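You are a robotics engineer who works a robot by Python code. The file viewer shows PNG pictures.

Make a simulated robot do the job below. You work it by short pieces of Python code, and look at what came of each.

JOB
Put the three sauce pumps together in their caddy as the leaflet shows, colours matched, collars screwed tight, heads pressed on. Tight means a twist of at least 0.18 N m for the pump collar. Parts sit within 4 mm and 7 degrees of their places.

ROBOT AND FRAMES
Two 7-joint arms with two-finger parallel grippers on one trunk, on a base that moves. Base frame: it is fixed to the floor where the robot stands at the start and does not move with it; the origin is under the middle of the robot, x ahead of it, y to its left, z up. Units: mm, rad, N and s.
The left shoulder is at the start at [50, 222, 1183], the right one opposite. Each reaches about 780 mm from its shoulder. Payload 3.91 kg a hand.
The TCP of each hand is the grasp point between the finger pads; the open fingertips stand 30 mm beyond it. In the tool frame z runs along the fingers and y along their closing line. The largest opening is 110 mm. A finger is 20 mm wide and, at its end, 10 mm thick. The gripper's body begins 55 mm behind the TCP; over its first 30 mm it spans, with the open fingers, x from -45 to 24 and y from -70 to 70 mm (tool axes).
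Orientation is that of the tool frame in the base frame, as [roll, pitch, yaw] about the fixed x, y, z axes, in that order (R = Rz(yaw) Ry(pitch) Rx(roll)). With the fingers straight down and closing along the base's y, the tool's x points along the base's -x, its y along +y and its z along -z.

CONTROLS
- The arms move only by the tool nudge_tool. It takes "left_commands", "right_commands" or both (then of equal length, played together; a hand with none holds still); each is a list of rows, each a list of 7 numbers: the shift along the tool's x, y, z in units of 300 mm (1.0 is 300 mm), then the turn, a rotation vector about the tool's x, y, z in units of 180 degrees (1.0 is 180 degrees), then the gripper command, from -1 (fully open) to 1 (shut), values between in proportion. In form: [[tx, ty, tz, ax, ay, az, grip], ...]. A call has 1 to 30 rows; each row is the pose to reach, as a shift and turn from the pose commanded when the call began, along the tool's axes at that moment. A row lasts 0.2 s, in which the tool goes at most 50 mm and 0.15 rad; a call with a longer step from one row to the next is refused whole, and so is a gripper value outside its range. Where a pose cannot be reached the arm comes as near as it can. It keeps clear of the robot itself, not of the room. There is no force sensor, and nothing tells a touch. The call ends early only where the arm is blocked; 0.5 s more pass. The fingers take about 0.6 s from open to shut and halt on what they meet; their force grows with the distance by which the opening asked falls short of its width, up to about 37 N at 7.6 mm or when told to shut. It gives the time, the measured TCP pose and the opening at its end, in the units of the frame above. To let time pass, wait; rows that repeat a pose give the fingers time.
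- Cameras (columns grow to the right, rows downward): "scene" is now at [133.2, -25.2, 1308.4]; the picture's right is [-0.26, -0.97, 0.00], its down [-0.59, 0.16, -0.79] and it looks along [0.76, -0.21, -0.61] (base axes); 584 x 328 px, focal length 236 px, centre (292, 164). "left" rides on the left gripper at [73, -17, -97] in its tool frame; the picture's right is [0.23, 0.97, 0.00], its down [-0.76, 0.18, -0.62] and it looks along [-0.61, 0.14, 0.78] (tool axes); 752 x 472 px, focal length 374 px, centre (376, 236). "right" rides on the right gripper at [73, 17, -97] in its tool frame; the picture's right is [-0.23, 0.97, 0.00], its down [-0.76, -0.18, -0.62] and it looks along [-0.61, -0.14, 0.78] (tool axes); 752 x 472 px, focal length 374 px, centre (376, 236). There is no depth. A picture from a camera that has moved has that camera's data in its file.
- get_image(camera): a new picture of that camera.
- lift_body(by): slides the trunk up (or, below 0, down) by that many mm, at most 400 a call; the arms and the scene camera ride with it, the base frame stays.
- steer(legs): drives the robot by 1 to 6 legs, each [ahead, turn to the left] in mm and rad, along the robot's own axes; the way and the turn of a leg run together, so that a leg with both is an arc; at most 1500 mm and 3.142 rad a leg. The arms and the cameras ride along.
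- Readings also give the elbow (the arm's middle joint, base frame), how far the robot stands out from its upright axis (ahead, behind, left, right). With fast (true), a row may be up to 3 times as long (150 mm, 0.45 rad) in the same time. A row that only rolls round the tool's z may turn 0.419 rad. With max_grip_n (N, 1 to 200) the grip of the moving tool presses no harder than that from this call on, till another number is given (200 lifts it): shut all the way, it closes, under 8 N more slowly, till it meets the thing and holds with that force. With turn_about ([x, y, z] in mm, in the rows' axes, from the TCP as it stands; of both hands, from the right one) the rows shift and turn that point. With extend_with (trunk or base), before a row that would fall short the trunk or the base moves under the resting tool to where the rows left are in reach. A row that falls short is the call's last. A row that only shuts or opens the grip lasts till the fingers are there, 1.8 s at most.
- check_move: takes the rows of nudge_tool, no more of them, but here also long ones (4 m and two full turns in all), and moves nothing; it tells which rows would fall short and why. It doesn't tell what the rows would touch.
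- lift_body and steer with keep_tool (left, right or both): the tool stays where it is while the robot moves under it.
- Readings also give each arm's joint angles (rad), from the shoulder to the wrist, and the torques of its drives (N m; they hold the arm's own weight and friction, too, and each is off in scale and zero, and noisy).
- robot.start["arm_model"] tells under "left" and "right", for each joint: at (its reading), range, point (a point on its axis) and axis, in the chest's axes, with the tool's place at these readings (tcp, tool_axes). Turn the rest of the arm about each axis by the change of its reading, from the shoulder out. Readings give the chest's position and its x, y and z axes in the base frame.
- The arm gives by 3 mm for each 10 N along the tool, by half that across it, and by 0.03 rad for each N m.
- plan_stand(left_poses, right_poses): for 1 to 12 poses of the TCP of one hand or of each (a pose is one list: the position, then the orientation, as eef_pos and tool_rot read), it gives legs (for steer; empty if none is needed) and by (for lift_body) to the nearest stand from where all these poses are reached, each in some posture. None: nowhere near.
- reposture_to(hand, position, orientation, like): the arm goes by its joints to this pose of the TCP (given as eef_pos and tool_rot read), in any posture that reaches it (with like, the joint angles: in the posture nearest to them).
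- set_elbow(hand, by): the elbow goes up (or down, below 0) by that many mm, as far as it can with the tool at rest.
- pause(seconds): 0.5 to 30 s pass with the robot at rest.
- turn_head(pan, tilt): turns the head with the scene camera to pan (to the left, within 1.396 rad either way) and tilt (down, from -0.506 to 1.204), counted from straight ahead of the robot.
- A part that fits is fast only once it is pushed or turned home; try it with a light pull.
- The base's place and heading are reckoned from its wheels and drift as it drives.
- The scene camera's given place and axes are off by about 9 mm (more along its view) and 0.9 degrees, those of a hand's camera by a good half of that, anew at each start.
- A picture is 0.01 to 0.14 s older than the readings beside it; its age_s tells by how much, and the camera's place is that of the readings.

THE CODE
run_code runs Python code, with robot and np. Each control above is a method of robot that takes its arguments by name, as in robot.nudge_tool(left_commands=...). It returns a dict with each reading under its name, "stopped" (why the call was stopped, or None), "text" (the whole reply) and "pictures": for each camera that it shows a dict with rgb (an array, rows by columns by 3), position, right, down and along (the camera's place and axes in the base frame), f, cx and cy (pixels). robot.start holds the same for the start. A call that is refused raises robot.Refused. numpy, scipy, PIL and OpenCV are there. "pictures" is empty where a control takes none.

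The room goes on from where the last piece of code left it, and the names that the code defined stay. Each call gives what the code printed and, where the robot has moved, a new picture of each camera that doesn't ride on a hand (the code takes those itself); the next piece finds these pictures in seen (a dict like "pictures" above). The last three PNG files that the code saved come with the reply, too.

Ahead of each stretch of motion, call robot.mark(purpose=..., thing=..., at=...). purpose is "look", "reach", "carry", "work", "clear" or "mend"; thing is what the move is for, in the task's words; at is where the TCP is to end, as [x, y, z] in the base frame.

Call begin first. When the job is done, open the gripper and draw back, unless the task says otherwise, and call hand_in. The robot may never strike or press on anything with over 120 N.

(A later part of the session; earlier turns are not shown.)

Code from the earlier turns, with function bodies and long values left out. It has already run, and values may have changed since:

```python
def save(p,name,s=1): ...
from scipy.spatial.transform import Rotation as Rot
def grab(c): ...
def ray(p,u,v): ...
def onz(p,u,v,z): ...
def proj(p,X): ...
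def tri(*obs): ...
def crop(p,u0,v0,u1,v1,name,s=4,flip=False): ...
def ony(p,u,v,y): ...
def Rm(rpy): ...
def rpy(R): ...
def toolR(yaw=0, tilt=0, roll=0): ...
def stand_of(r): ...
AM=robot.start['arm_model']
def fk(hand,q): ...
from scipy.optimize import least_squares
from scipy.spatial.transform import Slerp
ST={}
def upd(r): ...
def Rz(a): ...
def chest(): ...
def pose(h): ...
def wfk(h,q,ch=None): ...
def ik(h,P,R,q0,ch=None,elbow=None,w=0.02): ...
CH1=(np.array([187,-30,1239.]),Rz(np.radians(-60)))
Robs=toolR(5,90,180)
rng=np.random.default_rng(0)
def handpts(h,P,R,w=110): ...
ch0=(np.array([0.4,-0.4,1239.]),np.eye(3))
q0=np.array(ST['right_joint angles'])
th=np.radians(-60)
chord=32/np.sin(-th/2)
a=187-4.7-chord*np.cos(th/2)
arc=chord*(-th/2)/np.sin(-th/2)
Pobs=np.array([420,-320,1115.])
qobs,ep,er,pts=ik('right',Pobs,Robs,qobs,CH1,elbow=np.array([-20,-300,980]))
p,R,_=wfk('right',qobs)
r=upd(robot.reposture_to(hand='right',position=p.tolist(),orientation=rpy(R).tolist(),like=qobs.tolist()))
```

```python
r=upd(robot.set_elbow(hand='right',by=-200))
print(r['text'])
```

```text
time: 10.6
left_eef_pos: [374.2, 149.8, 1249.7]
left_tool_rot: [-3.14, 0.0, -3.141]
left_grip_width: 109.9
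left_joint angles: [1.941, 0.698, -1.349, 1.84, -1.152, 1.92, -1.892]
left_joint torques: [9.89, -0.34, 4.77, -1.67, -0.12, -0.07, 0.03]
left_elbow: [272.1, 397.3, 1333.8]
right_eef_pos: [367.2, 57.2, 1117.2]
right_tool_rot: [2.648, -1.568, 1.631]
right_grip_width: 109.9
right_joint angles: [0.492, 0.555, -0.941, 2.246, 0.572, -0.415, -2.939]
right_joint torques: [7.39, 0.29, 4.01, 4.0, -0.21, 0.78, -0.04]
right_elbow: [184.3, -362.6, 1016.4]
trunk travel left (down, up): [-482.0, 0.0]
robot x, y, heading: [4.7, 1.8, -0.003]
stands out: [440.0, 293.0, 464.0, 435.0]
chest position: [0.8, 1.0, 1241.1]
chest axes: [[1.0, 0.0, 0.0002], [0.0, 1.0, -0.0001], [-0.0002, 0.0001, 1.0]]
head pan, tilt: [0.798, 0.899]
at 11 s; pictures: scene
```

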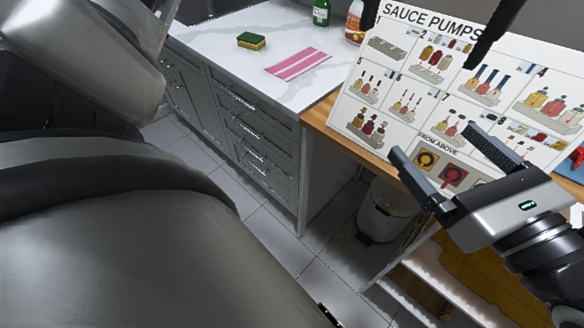

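```python
PIC={}
PIC['R_a']=grab('right');PIC['L_a']=grab('left')
robot.mark(purpose='reach',thing='stand at the table for the bottles',at=[505,-280,1248])
r=upd(robot.steer(legs=[[126,0],[67,np.radians(-60)]]))
print(r['text'])
r=upd(robot.turn_head(pan=0.75,tilt=0.65))
for c in ['scene','left','right']:
    PIC[c+'_1']=grab(c); save(PIC[c+'_1'],c+'.png',3 if c=='scene' else 2)
```

```text
time: 14.7
left_eef_pos: [505.0, -278.0, 1249.1]
left_tool_rot: [-3.141, 0.0, 2.104]
left_grip_width: 109.9
left_joint angles: [1.941, 0.698, -1.347, 1.841, -1.152, 1.92, -1.892]
left_joint torques: [10.14, -0.66, 5.01, -1.73, -0.02, -0.08, 0.05]
left_elbow: [670.0, -65.7, 1332.8]
right_eef_pos: [420.8, -322.4, 1116.7]
right_tool_rot: [2.04, -1.566, 1.198]
right_grip_width: 109.9
right_joint angles: [0.496, 0.557, -0.942, 2.248, 0.567, -0.414, -2.932]
right_joint torques: [7.47, 0.82, 3.89, 4.17, -0.13, 0.84, 0.0]
right_elbow: [-36.8, -377.2, 1019.7]
trunk travel left (down, up): [-483.0, 0.0]
robot x, y, heading: [183.8, -31.6, -1.039]
stands out: [440.0, 293.0, 464.0, 436.0]
chest position: [184.7, -32.8, 1240.2]
chest axes: [[0.5086, -0.861, 0.0001], [0.861, 0.5086, -0.0001], [0.0, 0.0001, 1.0]]
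head pan, tilt: [0.798, 0.899]
at 16 s; pictures: scene, scene.png, left.png, right.png
```

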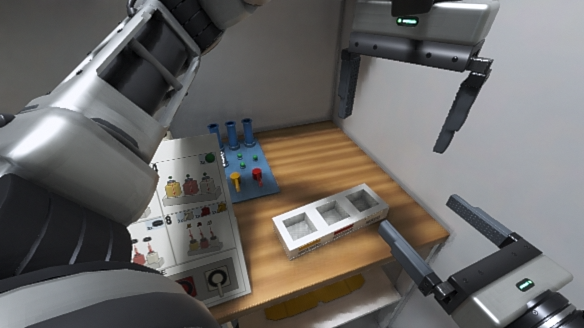

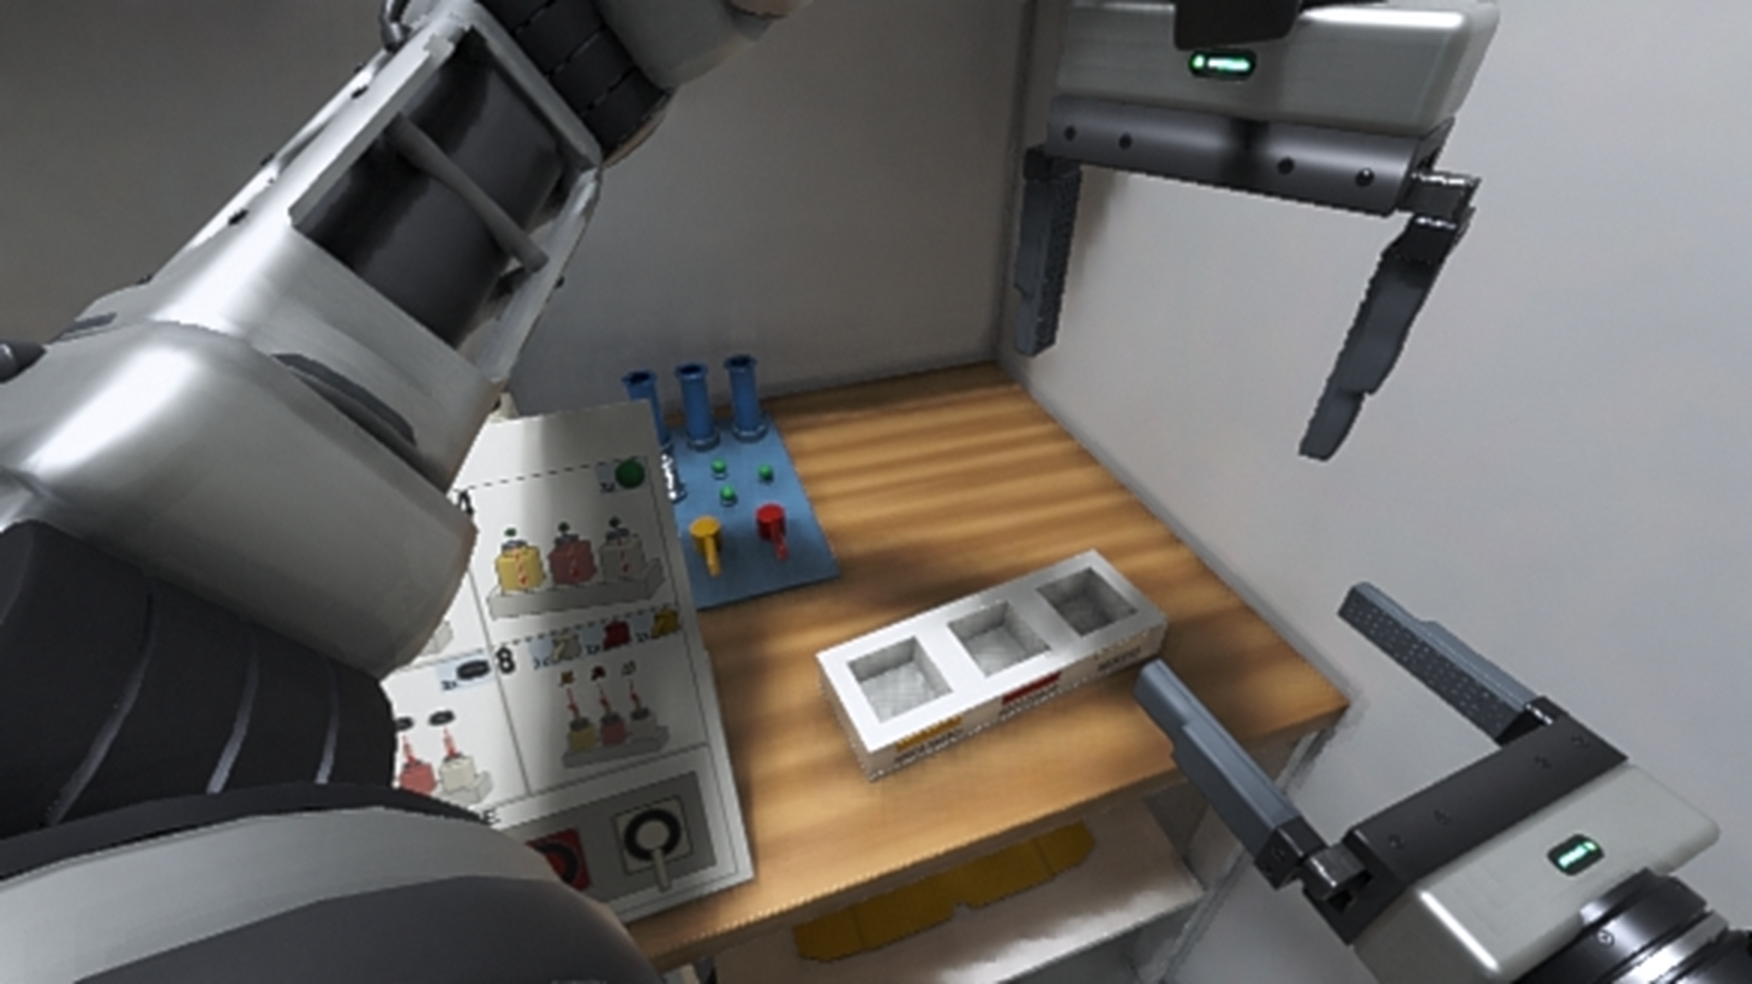

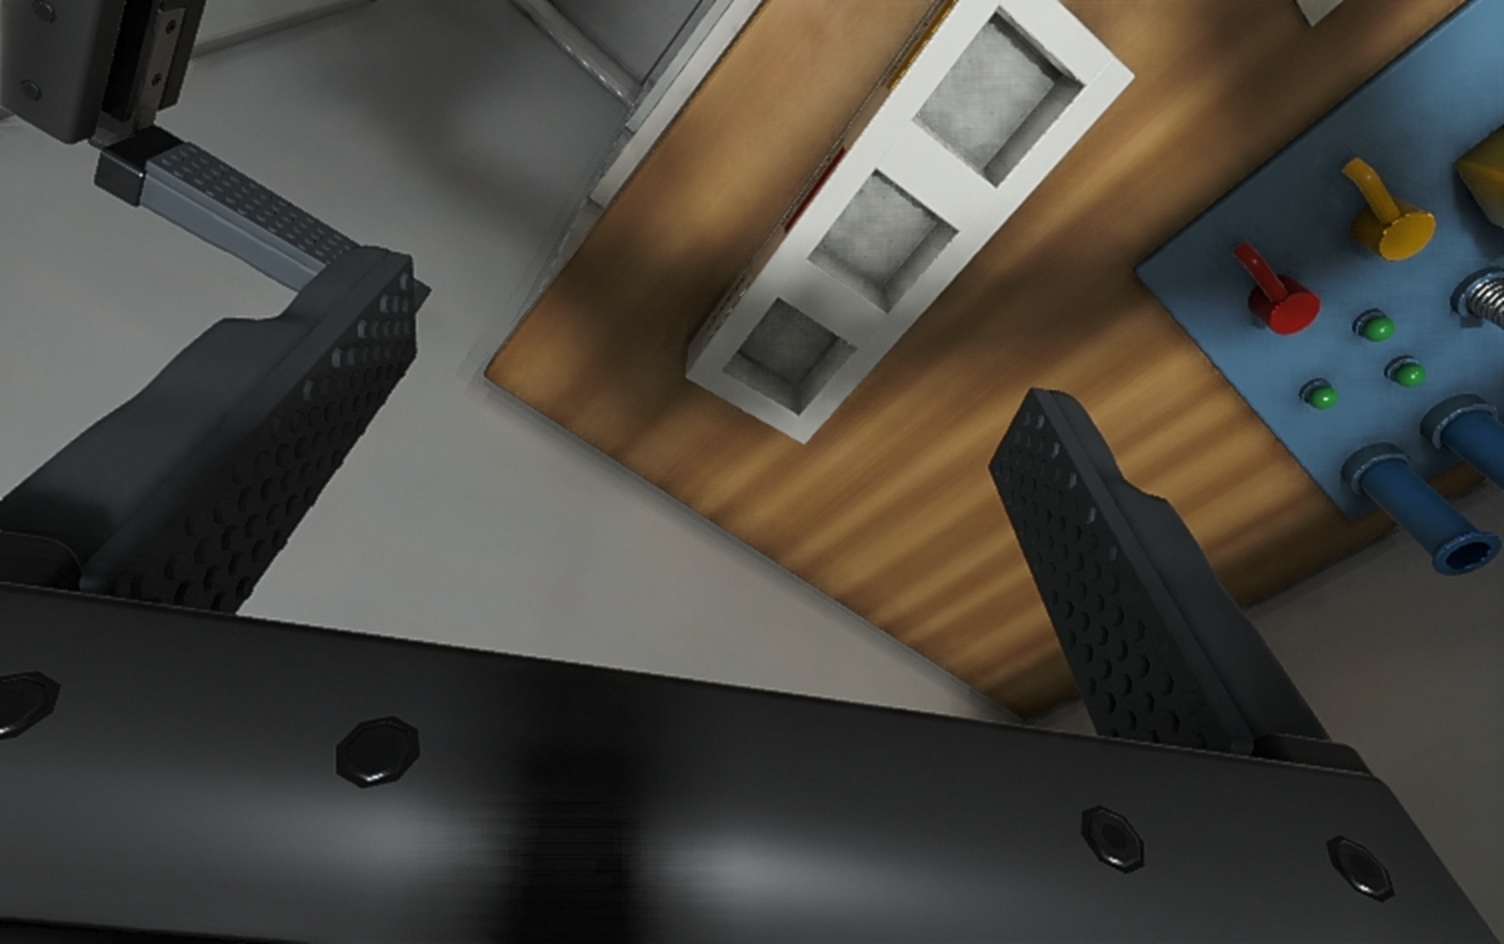

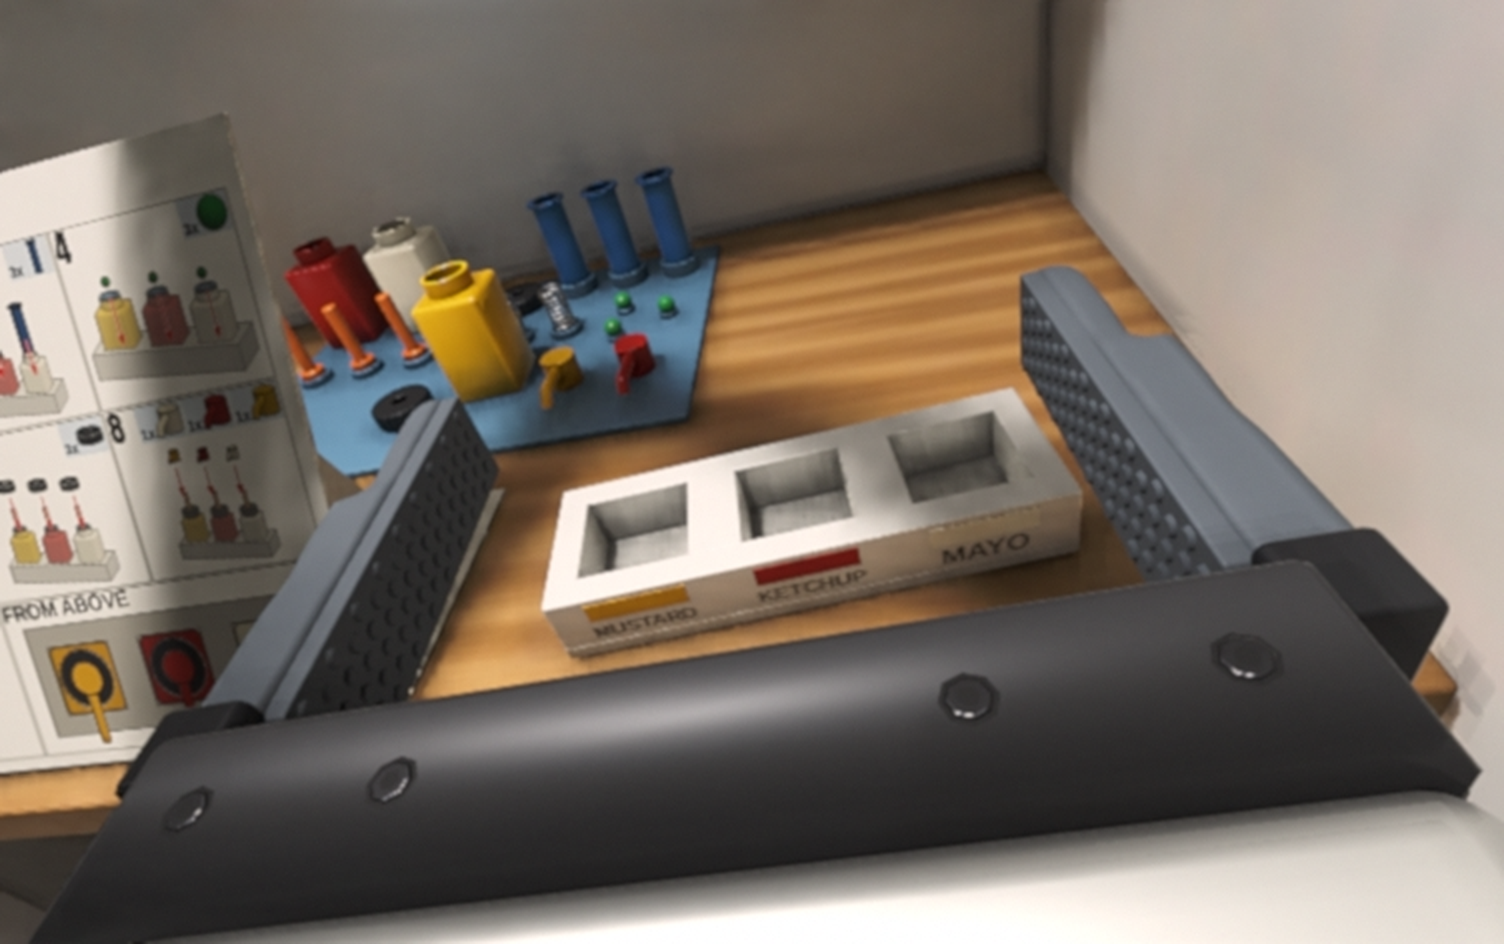

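```python
S1,L1,R1=PIC['scene_1'],PIC['left_1'],PIC['right_1']
def T(name,s=None,l=None,r=None):
    o=[]
    if s:o.append((S1,s[0]/3,s[1]/3))
    if l:o.append((L1,l[0]/2,l[1]/2))
    if r:o.append((R1,r[0]/2,r[1]/2))
    print(name,*tri(*o))
T('caddy BL',(817,654),(1134,75),(564,491))
T('caddy BR',(1093,550),(805,444),(1013,388))
T('caddy FR',(1166,617),(686,376),(1082,491))
T('caddy FL',(872,753),None,(542,609))
T('mat FR',(839,574),(1135,270),(689,416))
T('mat BR',None,(1349,517),(720,246))
T('cyl1 top',(739,360),(1467,552),(655,174))
T('cyl2 top',(690,369),None,(601,187))
T('cyl3 top',(639,376),None,(547,199))
T('ball1',(766,471),(1322,397),(667,305))
T('ball2',(719,466),(1408,374),(624,301))
T('ball3',(728,492),(1378,328),(613,327))
T('red head',(770,513),(1293,312),(633,342))
T('yel head',(705,526),(1407,236),(557,356))
T('leaflet TR',(648,400),None,(229,113))
T('leaflet BR',(753,879),None,None) if 0 else None
T('table BR',(997,361),(1026,718),(1046,170))
T('table FR',(1349,705),(485,375),None)
crop(R1,120,70,380,250,'a.png',7)
for n,u,v in [('yel bottle base',490,385),('red',352,335),('white',425,320),('piston1',416,355),('piston2',365,367),('piston3',314,378),('collar',402,415),('spring',566,328),('collar2',522,305),('matFL?',345,475)]:
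    print(n,onz(R1,u/2,v/2,912))
```

```text
caddy BL [ 639.1 -151.4  946.3] [array([0.7, 2.6]), array([ 2.9, -0.3]), array([ 1.1, -3.7])]
caddy BR [ 681.9 -407.8  948.6] [array([1. , 2.1]), array([ 3.6, -2. ]), array([ 3.3, -5.6])]
caddy FR [ 592.1 -421.3  951.2] [array([2. , 2.9]), array([ 4.5, -1.5]), array([ 2.6, -7. ])]
caddy FL [ 551.1 -167.   945.4] [array([-0. ,  2.3]), array([ 1.1, -4.3])]
mat FR [ 756.8 -196.8  907.8] [array([0.7, 2. ]), array([ 3.3, -0.9]), array([ 1.5, -3.2])]
mat BR [1058.6 -181.8  907.9] [array([ 1.8, -3.5]), array([ 2.1, -2. ])]
cyl1 top [1017.2 -150.1 1004.2] [array([0.2, 1.9]), array([ 4.4, -1.3]), array([ 2. , -3.6])]
cyl2 top [1015.4  -94.4 1003.2] [array([-0.6,  1.7]), array([ 0.8, -3.1])]
cyl3 top [1011.4  -41.1 1004.3] [array([-0.6,  1.9]), array([ 0.7, -3.3])]
ball1 [ 917.7 -155.4  921.9] [array([0. , 1.8]), array([ 2.9, -2.1]), array([ 2.2, -3.8])]
ball2 [ 941.4 -108.9  921.5] [array([0.2, 1.8]), array([ 3.8, -2. ]), array([ 2. , -3.4])]
ball3 [ 889.  -111.8  923.5] [array([0., 2.]), array([ 3. , -1.8]), array([ 2. , -3.8])]
red head [ 830.2 -146.7  934.8] [array([0.2, 1.8]), array([ 2.9, -1.1]), array([ 1.5, -3. ])]
yel head [826.3 -84.2 936.3] [array([-0. ,  1.9]), array([ 2.5, -1.9]), array([ 1.9, -3.6])]
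leaflet TR [ 664.7  -68.6 1163.8] [array([-0.8,  2.5]), array([ 0.7, -5.1])]
table BR [1115.  -511.6  905.5] [array([-0.3,  1.2]), array([ 1.6, -2.1]), array([ 3.3, -4.5])]
table FR [ 505.2 -524.6  926. ] [array([ 2.2, -0.1]), array([ 3.1, -1.3])]
yel bottle base [830.12   -7.792 912.   ]
red [983.908 218.911 912.   ]
white [988.563 132.48  912.   ]
piston1 [910.32  103.863 912.   ]
piston2 [903.126 156.529 912.   ]
piston3 [897.954 211.465 912.   ]
collar [802.722  63.083 912.   ]
spring [913.411 -51.52  912.   ]
collar2 [982.248  18.159 912.   ]
matFL? [726.796  73.244 912.   ]
at 16 s; pictures: a.png
```

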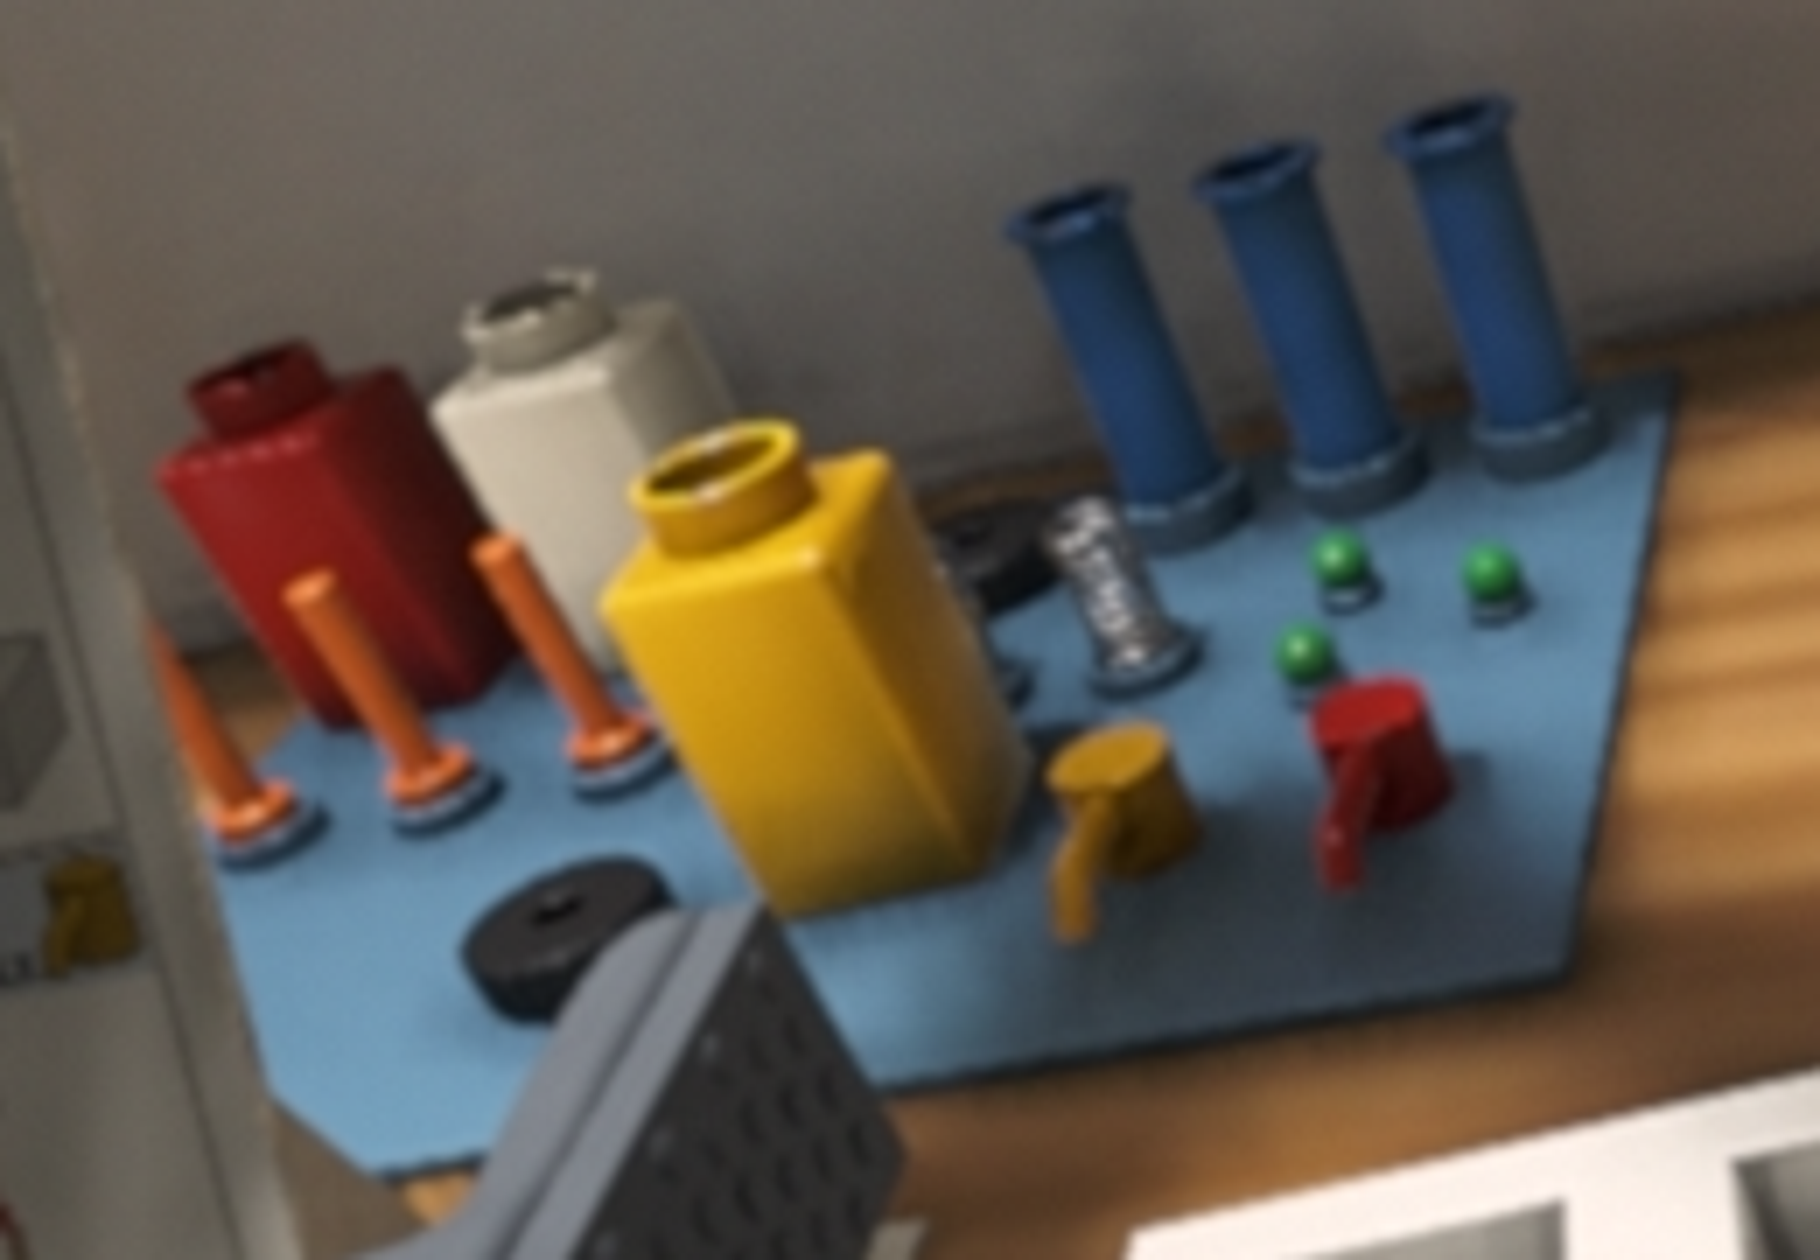

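```python
lib = r'''
def g_of(w): return float(np.clip(1-2*w/110,-1,1))
def ang(Ra,Rb): return np.linalg.norm(Rot.from_matrix(Ra.T@Rb).as_rotvec())
def densify(P0,R0,w0,wps,blend=40):
    Ps=[np.array(P0,float)]+[np.array(w[0],float) for w in wps]
    Rs=[R0];Ws=[w0]
    for w in wps:
        Rs.append(Rs[-1] if w[1] is None else w[1]); Ws.append(Ws[-1] if len(w)<3 or w[2] is None else w[2])
    n=len(Ps); seg=[max(np.linalg.norm(Ps[i+1]-Ps[i]),ang(Rs[i],Rs[i+1])*330,1e-3) for i in range(n-1)]
    cum=np.r_[0,np.cumsum(seg)]; s=np.linspace(0,cum[-1],max(int(cum[-1]*2),20))
    sl=Slerp(cum,Rot.from_matrix(np.array(Rs)))
    def lin(x): return np.array([np.interp(x,cum,[p[k] for p in Ps]) for k in range(3)]).T
    P=lin(s); Rr=sl(np.clip(s,0,cum[-1])).as_matrix(); W=np.interp(s,cum,Ws)
    for i in range(1,n-1):
        bl=wps[i-1][3] if len(wps[i-1])>3 else blend
        b=min(bl,seg[i-1]*0.5,seg[i]*0.5)
        if b<0.5: continue
        m=np.abs(s-cum[i])<b; t=((s[m]-cum[i]+b)/(2*b))[:,None]
        A=lin(np.array([cum[i]-b]))[0];B=lin(np.array([cum[i]+b]))[0]
        P[m]=(1-t)**2*A+2*t*(1-t)*Ps[i]+t**2*B
        a=Rot.from_matrix(Rs[i].T@sl(cum[i]-b).as_matrix()).as_rotvec(); c=Rot.from_matrix(Rs[i].T@sl(cum[i]+b).as_matrix()).as_rotvec()
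        Rr[m]=Rs[i]@Rot.from_rotvec((1-t)**2*a+t**2*c).as_matrix()
    return s,P,Rr,W
def plan(h,wps,v=42,acc=14,vend=None,blend=40,start=None):
    P0,R0,w0=start or (CMD[h][0],CMD[h][1],GW[h])
    s,P,Rr,W=densify(P0,R0,w0,wps,blend)
    L=s[-1]; vend=vend or acc*0.6
    N=1
    while True:
        k=np.arange(N); st=np.minimum(v,np.minimum(acc*(k+0.7),vend+acc*(N-1-k)*0.7))
        if st.sum()>=L: break
        N+=1
    x=np.cumsum(st)*L/st.sum()
    out=[]
    for xx in x:
        j=min(np.searchsorted(s,xx),len(s)-1); j0=max(j-1,0); f=0 if j==j0 else (xx-s[j0])/(s[j]-s[j0])
        out.append((P[j0]+(P[j]-P[j0])*f,Rr[j],W[j]))
    out[-1]=(P[-1],Rr[-1],W[-1])
    return out
def rows_of(h,pl):
    P0,R0=CMD[h]
    return [list(R0.T@(P-P0)/300)+list(Rot.from_matrix(R0.T@R).as_rotvec()/np.pi)+[g_of(w)] for P,R,w in pl]
def report(h):
    P,R=pose(h); e=P-CMD[h][0]
    print(h,'t',ST['time'],'at',P,'err',e.round(1),'rot',(Rot.from_matrix(R@CMD[h][1].T).as_rotvec()*1000).round(1),'w',ST[h+'_grip_width'],'elbow',ST[h+'_elbow'],'q',ST[h+'_joint angles'],'stopped',ST['stopped'])
def run(h,pl,quiet=False,**kw):
    for i in range(0,len(pl),30):
        part=pl[i:i+30]
        r=upd(robot.nudge_tool(**{h+'_commands':[[float(x) for x in row] for row in rows_of(h,part)]},**kw))
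        CMD[h]=(part[-1][0].copy(),part[-1][1].copy()); GW[h]=part[-1][2]
        LOG.append((h,CMD[h],pose(h),ST[h+'_joint angles'],ST[h+'_joint torques']))
        if r['stopped']:
            print('STOPPED',r['text']); CMD[h]=pose(h); raise RuntimeError('stopped')
    if not quiet: report(h)
    return r
def go(h,wps,v=42,acc=14,vend=None,blend=40,quiet=False,**kw):
    return run(h,plan(h,wps,v,acc,vend,blend),quiet,**kw)
def grip(h,w,**kw):
    return run(h,[(CMD[h][0],CMD[h][1],w)],**kw)
def jac(h,q):
    c,C=chest(); p,R,pts,ax=fk(h,q)
    return np.vstack([C@np.cross(ax,p-pts).T/300,C@ax.T])
def simq(h,pl,q=None):
    q=np.array(ST[h+'_joint angles'] if q is None else q,float); out=[]
    rg=np.array(AM[h]['range'])
    for P,R,w in pl:
        for it in range(12):
            p,Rr,pts=wfk(h,q); e=np.r_[(P-p)/300,Rot.from_matrix(R@Rr.T).as_rotvec()]
            J=jac(h,q); dq=J.T@np.linalg.solve(J@J.T+1e-4*np.eye(6),e); q=np.clip(q+dq*(0.35 if it<6 else 1),rg[:,0],rg[:,1])
        out.append(q.copy())
    return out
def d_leaf(X):
    A,U,V=LEAF; d=X-A; a=np.clip(d@U/(U@U),0,1); b=np.clip(d@V/(V@V),0,1)
    return np.linalg.norm(d-a[...,None]*U-b[...,None]*V,axis=-1)
def clear(h,q,w=110):
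    p,R,pts=wfk(h,q); t=np.linspace(0,1,9)[:,None]
    arm=np.vstack([pts[1]+(pts[3]-pts[1])*t,pts[3]+(pts[5]-pts[3])*t,pts[5]+(p-100*R[:,2]-pts[5])*t])
    hp=handpts(h,p,R,w)
    return round(d_leaf(arm).min()-60),round(d_leaf(hp).min()),pts[3].round()
def show(h,pl,q=None,every=2):
    qs=simq(h,pl,q)
    for i,(qq,(P,R,w)) in enumerate(zip(qs,pl)):
        if i%every==0 or i==len(pl)-1: print(i,P.round(),round(np.linalg.norm(wfk(h,qq)[0]-P),1),*clear(h,qq,w),qq.round(2))
    return qs[-1]
def snap(c,name=None):
    p=grab(c); p['tcp']=pose(c) if c!='scene' else None; p['w']=ST.get(c+'_grip_width'); p['cam']=c; p['t']=ST['time']
    if name: PIC[name]=p
    return p
'''
exec(lib)
CMD={h:pose(h) for h in('left','right')};GW={'left':110,'right':110};LOG=[]
LEAF=(np.array([510,-80,906.]),np.array([-16,422,0.]),np.array([156,8,258.]))
for c in ['scene','left','right']: snap(c,c+'_1')
pl=plan('left',[([640,-215,1240],toolR(-35,5)),([790,-60,1225],toolR(-10,12))])
q=show('left',pl)
pl2=plan('left',[([900,110,1180],toolR(3,28)),([940,130,1080],toolR(3,28)),([1008,135,990],toolR(3,28))],start=pl[-1])
q=show('left',pl2,q)
```

```text
0 [ 514. -274. 1249.] 0.0 96 197 [ 670.  -57. 1330.] [ 1.94  0.73 -1.35  1.85 -1.16  1.93 -1.89]
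2 [ 568. -249. 1245.] 0.0 83 147 [ 686.  -10. 1318.] [ 1.95  0.9  -1.36  1.88 -1.21  1.95 -1.87]
4 [ 640. -211. 1240.] 0.0 68 93 [ 694.   48. 1300.] [ 1.95  1.11 -1.38  1.88 -1.31  1.99 -1.88]
6 [ 699. -154. 1234.] 3.2 52 72 [ 689.  107. 1281.] [ 1.98  1.31 -1.4   1.89 -1.41  2.01 -1.95]
8 [ 753.  -98. 1229.] 7.0 38 109 [ 676.  151. 1263.] [ 2.02  1.48 -1.44  1.85 -1.54  2.01 -2.05]
10 [ 784.  -66. 1226.] 7.3 30 120 [ 668.  170. 1253.] [ 2.04  1.55 -1.45  1.79 -1.62  2.01 -2.11]
11 [ 790.  -60. 1225.] 7.1 29 120 [ 667.  173. 1252.] [ 2.04  1.57 -1.45  1.78 -1.64  2.01 -2.13]
0 [ 795.  -52. 1223.] 6.0 25 117 [ 664.  178. 1249.] [ 2.04  1.59 -1.45  1.78 -1.66  2.01 -2.14]
2 [ 826.   -5. 1210.] 0.0 9 104 [ 647.  206. 1232.] [ 2.03  1.71 -1.44  1.78 -1.79  1.98 -2.26]
4 [ 867.   60. 1193.] 0.0 0 107 [ 622.  236. 1215.] [ 2.02  1.85 -1.45  1.72 -1.94  1.85 -2.41]
6 [ 906.  111. 1162.] 0.0 0 122 [ 603.  253. 1203.] [ 2.    1.95 -1.51  1.63 -2.03  1.66 -2.5 ]
8 [ 936.  127. 1093.] 0.0 -12 135 [ 599.  256. 1198.] [ 1.99  1.97 -1.71  1.51 -2.03  1.4  -2.53]
10 [ 977.  133. 1031.] 0.0 -20 188 [ 620.  236. 1205.] [ 1.99  1.87 -1.95  1.26 -1.95  1.13 -2.58]
12 [1003.  135.  996.] 0.0 -11 226 [ 642.  212. 1215.] [ 2.    1.75 -2.16  1.05 -1.79  0.95 -2.63]
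13 [1008.  135.  990.] 0.0 -7 234 [ 647.  205. 1218.] [ 1.99  1.72 -2.21  1.01 -1.73  0.91 -2.65]
at 16 s; pictures: none, as the robot has not moved
```

```python
def swivel(h,q):
    p,R,pts=wfk(h,q); S,E,W=pts[1],pts[3],pts[5]; n=(W-S)/np.linalg.norm(W-S)
    up=np.array([0,0,1.])-n*n[2];up/=np.linalg.norm(up); lf=np.cross(up,n); e=E-S
    return np.degrees(np.arctan2(e@lf,e@up))
def iksw(h,P,R,sw,q0):
    rg=np.array(AM[h]['range'])
    def f(q):
        p,Rr,pts=wfk(h,q)
        return list(p-P)+list(Rot.from_matrix(Rr@R.T).as_rotvec()*300)+[(swivel(h,q)-sw)*0.1]
    q0=np.clip(q0,rg[:,0]+0.031,rg[:,1]-0.031)
    s=least_squares(f,q0,bounds=(rg[:,0]+0.03,rg[:,1]-0.03))
    return s.x,np.linalg.norm(s.fun[:6])
qL=np.array(ST['left_joint angles']); print('now',swivel('left',qL))
keys={'now':([505,-278,1249],toolR(-60,0)),'P1':([790,-60,1200],toolR(-10,15)),'white':([1008,135,990],toolR(3,28)),'red':([1005,220,990],toolR(3,28)),'cyl1':([1017,-150,990],toolR(-5,30)),'yel':([830,-5,990],toolR(3,0)),'piston3':([905,211,975],toolR(10,0)),'collar front':([815,140,935],toolR(10,0)),'mayo':([631,-371,1000],toolR(-81,28)),'must':([600,-203,1000],toolR(-81,0)),'must tilt':([600,-203,1040],toolR(-40,30)),'must hi':([600,-203,1170],toolR(-40,0))}
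for k,(P,R) in keys.items():
    for sw in (50,25,0):
        q,e=iksw('left',np.array(P,float),R,sw,np.array([2.3,1.4,-1.9,1.4,-1.4,1.2,-2]))
        print(k,sw,round(swivel('left',q)),round(e,1),*clear('left',q),q.round(2))
```

```text
now 93.49638270515625
now 50 50 0.0 188 205 [ 593.   -4. 1465.] [ 2.66  0.56 -2.27  1.84 -0.73  1.43 -2.26]
now 25 33 0.0 202 205 [ 539.    2. 1503.] [ 2.84  0.38 -2.54  1.84 -0.5   1.29 -2.46]
now 0 33 0.1 202 205 [ 538.    2. 1503.] [ 2.84  0.38 -2.54  1.84 -0.5   1.29 -2.46]
P1 50 50 0.0 106 89 [ 569.  171. 1448.] [ 0.23  2.38 -0.42  1.87 -1.03  1.12 -2.28]
P1 25 37 0.0 106 89 [ 547.  139. 1480.] [ 0.13  2.54 -0.49  1.87 -0.84  0.97 -2.41]
P1 0 37 0.1 106 89 [ 547.  139. 1480.] [ 0.13  2.54 -0.49  1.87 -0.84  0.97 -2.41]
white 50 50 0.0 44 234 [ 661.  180. 1277.] [ 0.14  1.74 -0.84  1.01 -1.24  0.65 -2.68]
white 25 25 0.0 72 234 [ 673.  139. 1309.] [-0.44  1.9  -0.66  1.01 -0.67  0.48 -2.91]
white 0 21 0.2 75 233 [ 675.  131. 1313.] [-0.5   1.92 -0.66  1.01 -0.55  0.46 -2.97]
red 50 62 0.4 13 234 [ 640.  215. 1245.] [ 1.29  1.74 -1.79  0.85 -1.27  0.75 -2.97]
red 25 60 1.1 16 233 [ 641.  214. 1249.] [ 1.2   1.74 -1.74  0.85 -1.24  0.74 -2.97]
red 0 59 1.7 19 233 [ 642.  213. 1252.] [ 1.13  1.74 -1.7   0.86 -1.21  0.72 -2.97]
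cyl1 50 50 0.0 29 243 [ 698.   10. 1255.] [ 1.74  0.99 -2.42  0.78 -1.36  0.76 -2.34]
cyl1 25 45 0.1 35 243 [ 697.    4. 1261.] [ 1.78  0.96 -2.54  0.78 -1.27  0.73 -2.35]
cyl1 0 45 0.1 35 243 [ 697.    4. 1261.] [ 1.78  0.96 -2.54  0.77 -1.27  0.73 -2.35]
yel 50 50 0.0 64 86 [ 654.  164. 1335.] [-0.03  1.93 -0.6   1.61 -1.16  0.98 -2.25]
yel 25 25 0.0 78 86 [ 655.   96. 1386.] [-0.39  2.19 -0.58  1.61 -0.69  0.72 -2.5 ]
yel 0 1 0.0 81 86 [ 650.   16. 1404.] [-0.65  2.43 -0.69  1.61 -0.03  0.61 -2.97]
piston3 50 50 0.0 38 167 [ 639.  214. 1277.] [ 0.76  1.8  -1.47  0.96 -0.99  1.14 -2.89]
piston3 25 37 0.1 54 167 [ 648.  196. 1295.] [ 0.32  1.82 -1.25  0.96 -0.75  1.05 -2.97]
piston3 0 36 0.3 54 167 [ 648.  196. 1296.] [ 0.32  1.82 -1.25  0.96 -0.74  1.05 -2.97]
collar front 50 50 0.0 15 107 [ 610.  242. 1301.] [ 0.85  1.95 -1.59  1.58 -1.25  0.89 -2.42]
collar front 25 25 0.0 41 107 [ 639.  180. 1350.] [ 0.09  2.01 -1.2   1.58 -0.77  0.63 -2.67]
collar front 0 9 0.0 49 107 [ 655.  133. 1365.] [-0.28  2.09 -1.07  1.58 -0.32  0.52 -2.97]
mayo 50 50 0.0 73 154 [ 666.  -57. 1341.] [ 2.08  0.69 -2.53  1.81 -1.71  0.5  -2.34]
mayo 25 50 0.0 73 154 [ 666.  -57. 1341.] [ 2.08  0.69 -2.54  1.81 -1.71  0.5  -2.34]
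mayo 0 50 0.1 73 154 [ 666.  -57. 1341.] [ 2.08  0.69 -2.54  1.81 -1.71  0.5  -2.34]
must 50 62 0.0 35 38 [ 686.   35. 1329.] [ 2.21  1.   -2.54  2.14 -1.49  1.06 -2.56]
must 25 62 0.1 35 38 [ 686.   35. 1329.] [ 2.21  1.   -2.54  2.14 -1.49  1.06 -2.56]
must 0 62 0.1 35 38 [ 686.   35. 1329.] [ 2.21  1.   -2.54  2.14 -1.49  1.06 -2.56]
must tilt 50 67 5.2 55 46 [ 686.   65. 1324.] [ 2.29  1.1  -2.54  2.48 -2.17  1.21 -1.34]
must tilt 25 67 5.2 55 46 [ 686.   65. 1324.] [ 2.29  1.1  -2.54  2.48 -2.17  1.21 -1.34]
must tilt 0 67 5.2 55 46 [ 686.   64. 1324.] [ 2.29  1.09 -2.54  2.48 -2.17  1.21 -1.34]
must hi 50 64 0.0 121 75 [ 649.   79. 1402.] [ 2.72  0.94 -2.54  2.07 -1.02  1.39 -2.04]
must hi 25 64 0.1 121 75 [ 649.   78. 1402.] [ 2.72  0.94 -2.54  2.07 -1.02  1.39 -2.04]
must hi 0 64 0.2 121 75 [ 649.   78. 1402.] [ 2.72  0.94 -2.54  2.07 -1.02  1.39 -2.04]
at 16 s; pictures: none, as the robot has not moved
```

```python
def HR(yaw,tilt=0,roll=0): return toolR(yaw,tilt,180+roll)
for k,(P,R) in keys.items():
    R=R@Rz(np.pi)
    for sw in (50,30):
        q,e=iksw('left',np.array(P,float),R,sw,np.array([-0.3,2.2,-0.3,1.4,-1.2,0.8,0.6]))
        print(k,sw,round(swivel('left',q)),round(e,1),*clear('left',q),q.round(2))
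pl=plan('left',[([660,-200,1240],toolR(-20,12,-45))])
q=show('left',pl)
pl2=plan('left',[([740,-110,1240],toolR(-10,20,-110)),([830,20,1230],toolR(0,28,-179))],start=pl[-1])
q=show('left',pl2,q)
print(robot.check_move(left_commands=[[float(x) for x in r] for r in rows_of('left',(pl+pl2)[::2])])['text'])
```

```text
now 50 56 0.0 179 205 [ 610.   -9. 1449.] [-0.57  2.54  0.99  1.84 -0.8   1.49  0.94]
now 30 56 0.1 179 205 [ 609.   -9. 1449.] [-0.56  2.54  0.99  1.84 -0.8   1.49  0.94]
P1 50 50 0.0 106 106 [ 569.  171. 1448.] [ 0.23  2.38 -0.42  1.87 -1.03  1.12  0.86]
P1 30 37 0.0 106 106 [ 547.  139. 1480.] [ 0.13  2.54 -0.49  1.87 -0.84  0.97  0.74]
white 50 50 0.0 44 295 [ 661.  180. 1277.] [ 0.14  1.74 -0.83  1.01 -1.24  0.65  0.46]
white 30 30 0.0 68 295 [ 671.  148. 1304.] [-0.36  1.86 -0.66  1.01 -0.8   0.51  0.3 ]
red 50 50 0.0 29 295 [ 647.  204. 1263.] [ 0.77  1.74 -1.48  0.84 -1.03  0.67  0.11]
red 30 30 0.0 51 295 [ 659.  180. 1285.] [ 0.04  1.78 -1.08  0.84 -0.57  0.57 -0.07]
cyl1 50 19 19.2 73 286 [ 686.  -18. 1310.] [-1.12  2.32  0.01  0.96 -0.84  0.5   0.75]
cyl1 30 19 19.2 73 286 [ 686.  -18. 1311.] [-1.12  2.32  0.    0.96 -0.83  0.5   0.75]
yel 50 50 0.0 64 149 [ 654.  164. 1335.] [-0.03  1.93 -0.59  1.61 -1.16  0.98  0.89]
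yel 30 30 0.0 77 149 [ 655.  111. 1378.] [-0.33  2.14 -0.57  1.61 -0.8   0.76  0.71]
piston3 50 50 0.0 38 221 [ 639.  214. 1277.] [ 0.76  1.8  -1.47  0.96 -0.99  1.14  0.25]
piston3 30 30 0.0 60 221 [ 652.  186. 1302.] [ 0.13  1.84 -1.17  0.96 -0.62  1.02  0.12]
collar front 50 50 0.0 15 163 [ 610.  241. 1301.] [ 0.85  1.95 -1.59  1.58 -1.25  0.89  0.72]
collar front 30 30 0.0 37 163 [ 633.  194. 1343.] [ 0.23  1.99 -1.27  1.58 -0.89  0.67  0.55]
mayo 50 50 0.0 73 220 [ 666.  -57. 1341.] [-1.07  2.45  0.61  1.81 -1.71  0.5   0.8 ]
mayo 30 43 0.0 88 220 [ 653.  -70. 1360.] [-1.    2.54  0.49  1.81 -1.66  0.4   0.83]
must 50 50 0.0 54 83 [ 668.   11. 1371.] [-0.79  2.3   0.39  2.14 -1.38  0.88  0.55]
must 30 34 0.0 71 83 [ 633.  -28. 1417.] [-0.7   2.54  0.18  2.14 -1.17  0.64  0.45]
must tilt 50 50 5.2 61 36 [ 658.   32. 1392.] [-0.63  2.3   0.31  2.48 -2.17  0.97  1.98]
must tilt 30 35 5.2 61 36 [ 620.   -5. 1439.] [-0.55  2.54  0.17  2.48 -2.22  0.77  2.18]
must hi 50 50 0.0 121 75 [ 613.   72. 1448.] [-0.27  2.38  0.36  2.07 -0.87  1.22  0.97]
must hi 30 39 0.0 121 75 [ 580.   60. 1478.] [-0.21  2.54  0.23  2.07 -0.72  1.1   0.85]
0 [ 508. -277. 1249.] 0.0 98 202 [ 668.  -61. 1331.] [ 1.95  0.71 -1.35  1.85 -1.15  1.92 -1.87]
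2 [ 527. -267. 1248.] 0.0 94 182 [ 675.  -41. 1329.] [ 1.96  0.78 -1.37  1.88 -1.17  1.92 -1.74]
4 [ 553. -254. 1246.] 0.0 89 158 [ 682.  -15. 1326.] [ 1.98  0.87 -1.39  1.91 -1.2   1.91 -1.56]
6 [ 579. -241. 1245.] 0.0 85 134 [ 687.    9. 1321.] [ 2.    0.96 -1.41  1.93 -1.25  1.92 -1.39]
8 [ 605. -228. 1243.] 0.0 80 113 [ 690.   30. 1316.] [ 2.02  1.03 -1.44  1.95 -1.29  1.93 -1.23]
10 [ 631. -214. 1242.] 0.0 76 95 [ 691.   49. 1311.] [ 2.03  1.1  -1.46  1.95 -1.35  1.95 -1.06]
12 [ 652. -204. 1240.] 0.0 73 84 [ 691.   62. 1306.] [ 2.04  1.14 -1.47  1.94 -1.39  1.96 -0.94]
14 [ 660. -200. 1240.] 0.0 71 80 [ 691.   66. 1304.] [ 2.04  1.16 -1.48  1.94 -1.41  1.97 -0.89]
0 [ 662. -198. 1240.] 0.0 71 78 [ 691.   69. 1304.] [ 2.04  1.17 -1.48  1.94 -1.41  1.97 -0.87]
2 [ 673. -186. 1240.] 0.0 67 70 [ 690.   83. 1299.] [ 2.06  1.22 -1.48  1.96 -1.44  1.97 -0.73]
4 [ 688. -169. 1240.] 0.0 61 62 [ 688.  101. 1292.] [ 2.07  1.28 -1.48  1.98 -1.48  1.98 -0.55]
6 [ 703. -152. 1240.] 0.0 55 56 [ 686.  116. 1284.] [ 2.08  1.34 -1.49  1.99 -1.52  1.99 -0.37]
8 [ 718. -135. 1240.] 0.0 50 52 [ 682.  130. 1278.] [ 2.09  1.39 -1.49  1.99 -1.56  2.01 -0.19]
10 [ 733. -118. 1240.] 2.8 45 55 [ 679.  143. 1271.] [ 2.11  1.44 -1.5   1.99 -1.61  2.01 -0.02]
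12 [ 748.  -98. 1239.] 3.9 38 59 [ 673.  158. 1263.] [ 2.13  1.5  -1.51  1.99 -1.66  2.01  0.15]
14 [ 764.  -75. 1237.] 3.1 28 68 [ 666.  175. 1251.] [ 2.14  1.57 -1.5   1.99 -1.71  2.01  0.3 ]
16 [ 780.  -52. 1236.] 2.1 17 85 [ 658.  190. 1241.] [ 2.14  1.64 -1.49  1.98 -1.77  2.01  0.44]
18 [ 796.  -29. 1234.] 0.6 8 97 [ 650.  202. 1232.] [ 2.14  1.7  -1.48  1.97 -1.83  2.01  0.59]
20 [ 812.   -6. 1232.] 0.0 2 111 [ 643.  212. 1224.] [ 2.15  1.74 -1.48  1.94 -1.89  2.    0.74]
22 [ 825.   13. 1231.] 0.0 -2 127 [ 638.  218. 1219.] [ 2.15  1.78 -1.48  1.91 -1.94  1.99  0.85]
24 [ 830.   20. 1230.] 0.0 -3 135 [ 636.  220. 1217.] [ 2.15  1.79 -1.47  1.89 -1.96  1.99  0.9 ]
left hand would fall short: row 16, 17, 18, 19, 20 (row 16: joint 1, 6 at its end (1 is at the shoulder); short by 16.0 mm and 3.229 rad; another posture of the arm reaches the last pose; with extend_with the robot looks for a place from which the rows are in reach)
at 16 s; pictures: scene
```

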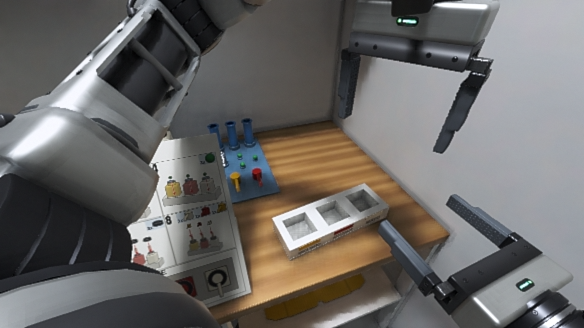

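```python
robot.mark(purpose='reach',thing='mayo bottle',at=[1008,135,990])
r=go('left',[([660,-190,1240],toolR(-20,14,-45))])
save(snap('left','L2'),'left.png',2); save(snap('right','R2'),'right.png',2)
print(swivel('left',ST['left_joint angles']))
```

```text
left t 19.3 at [ 658.5 -191.6 1239.8] err [-1.5 -1.6 -0.2] rot [-2.7 -1.4  1.7] w 109.9 elbow [687.5, 81.9, 1309.5] q [2.175, 1.192, -1.62, 1.984, -1.401, 1.925, -0.888] stopped None
96.88264420022902
at 19 s; pictures: scene, left.png, right.png
```

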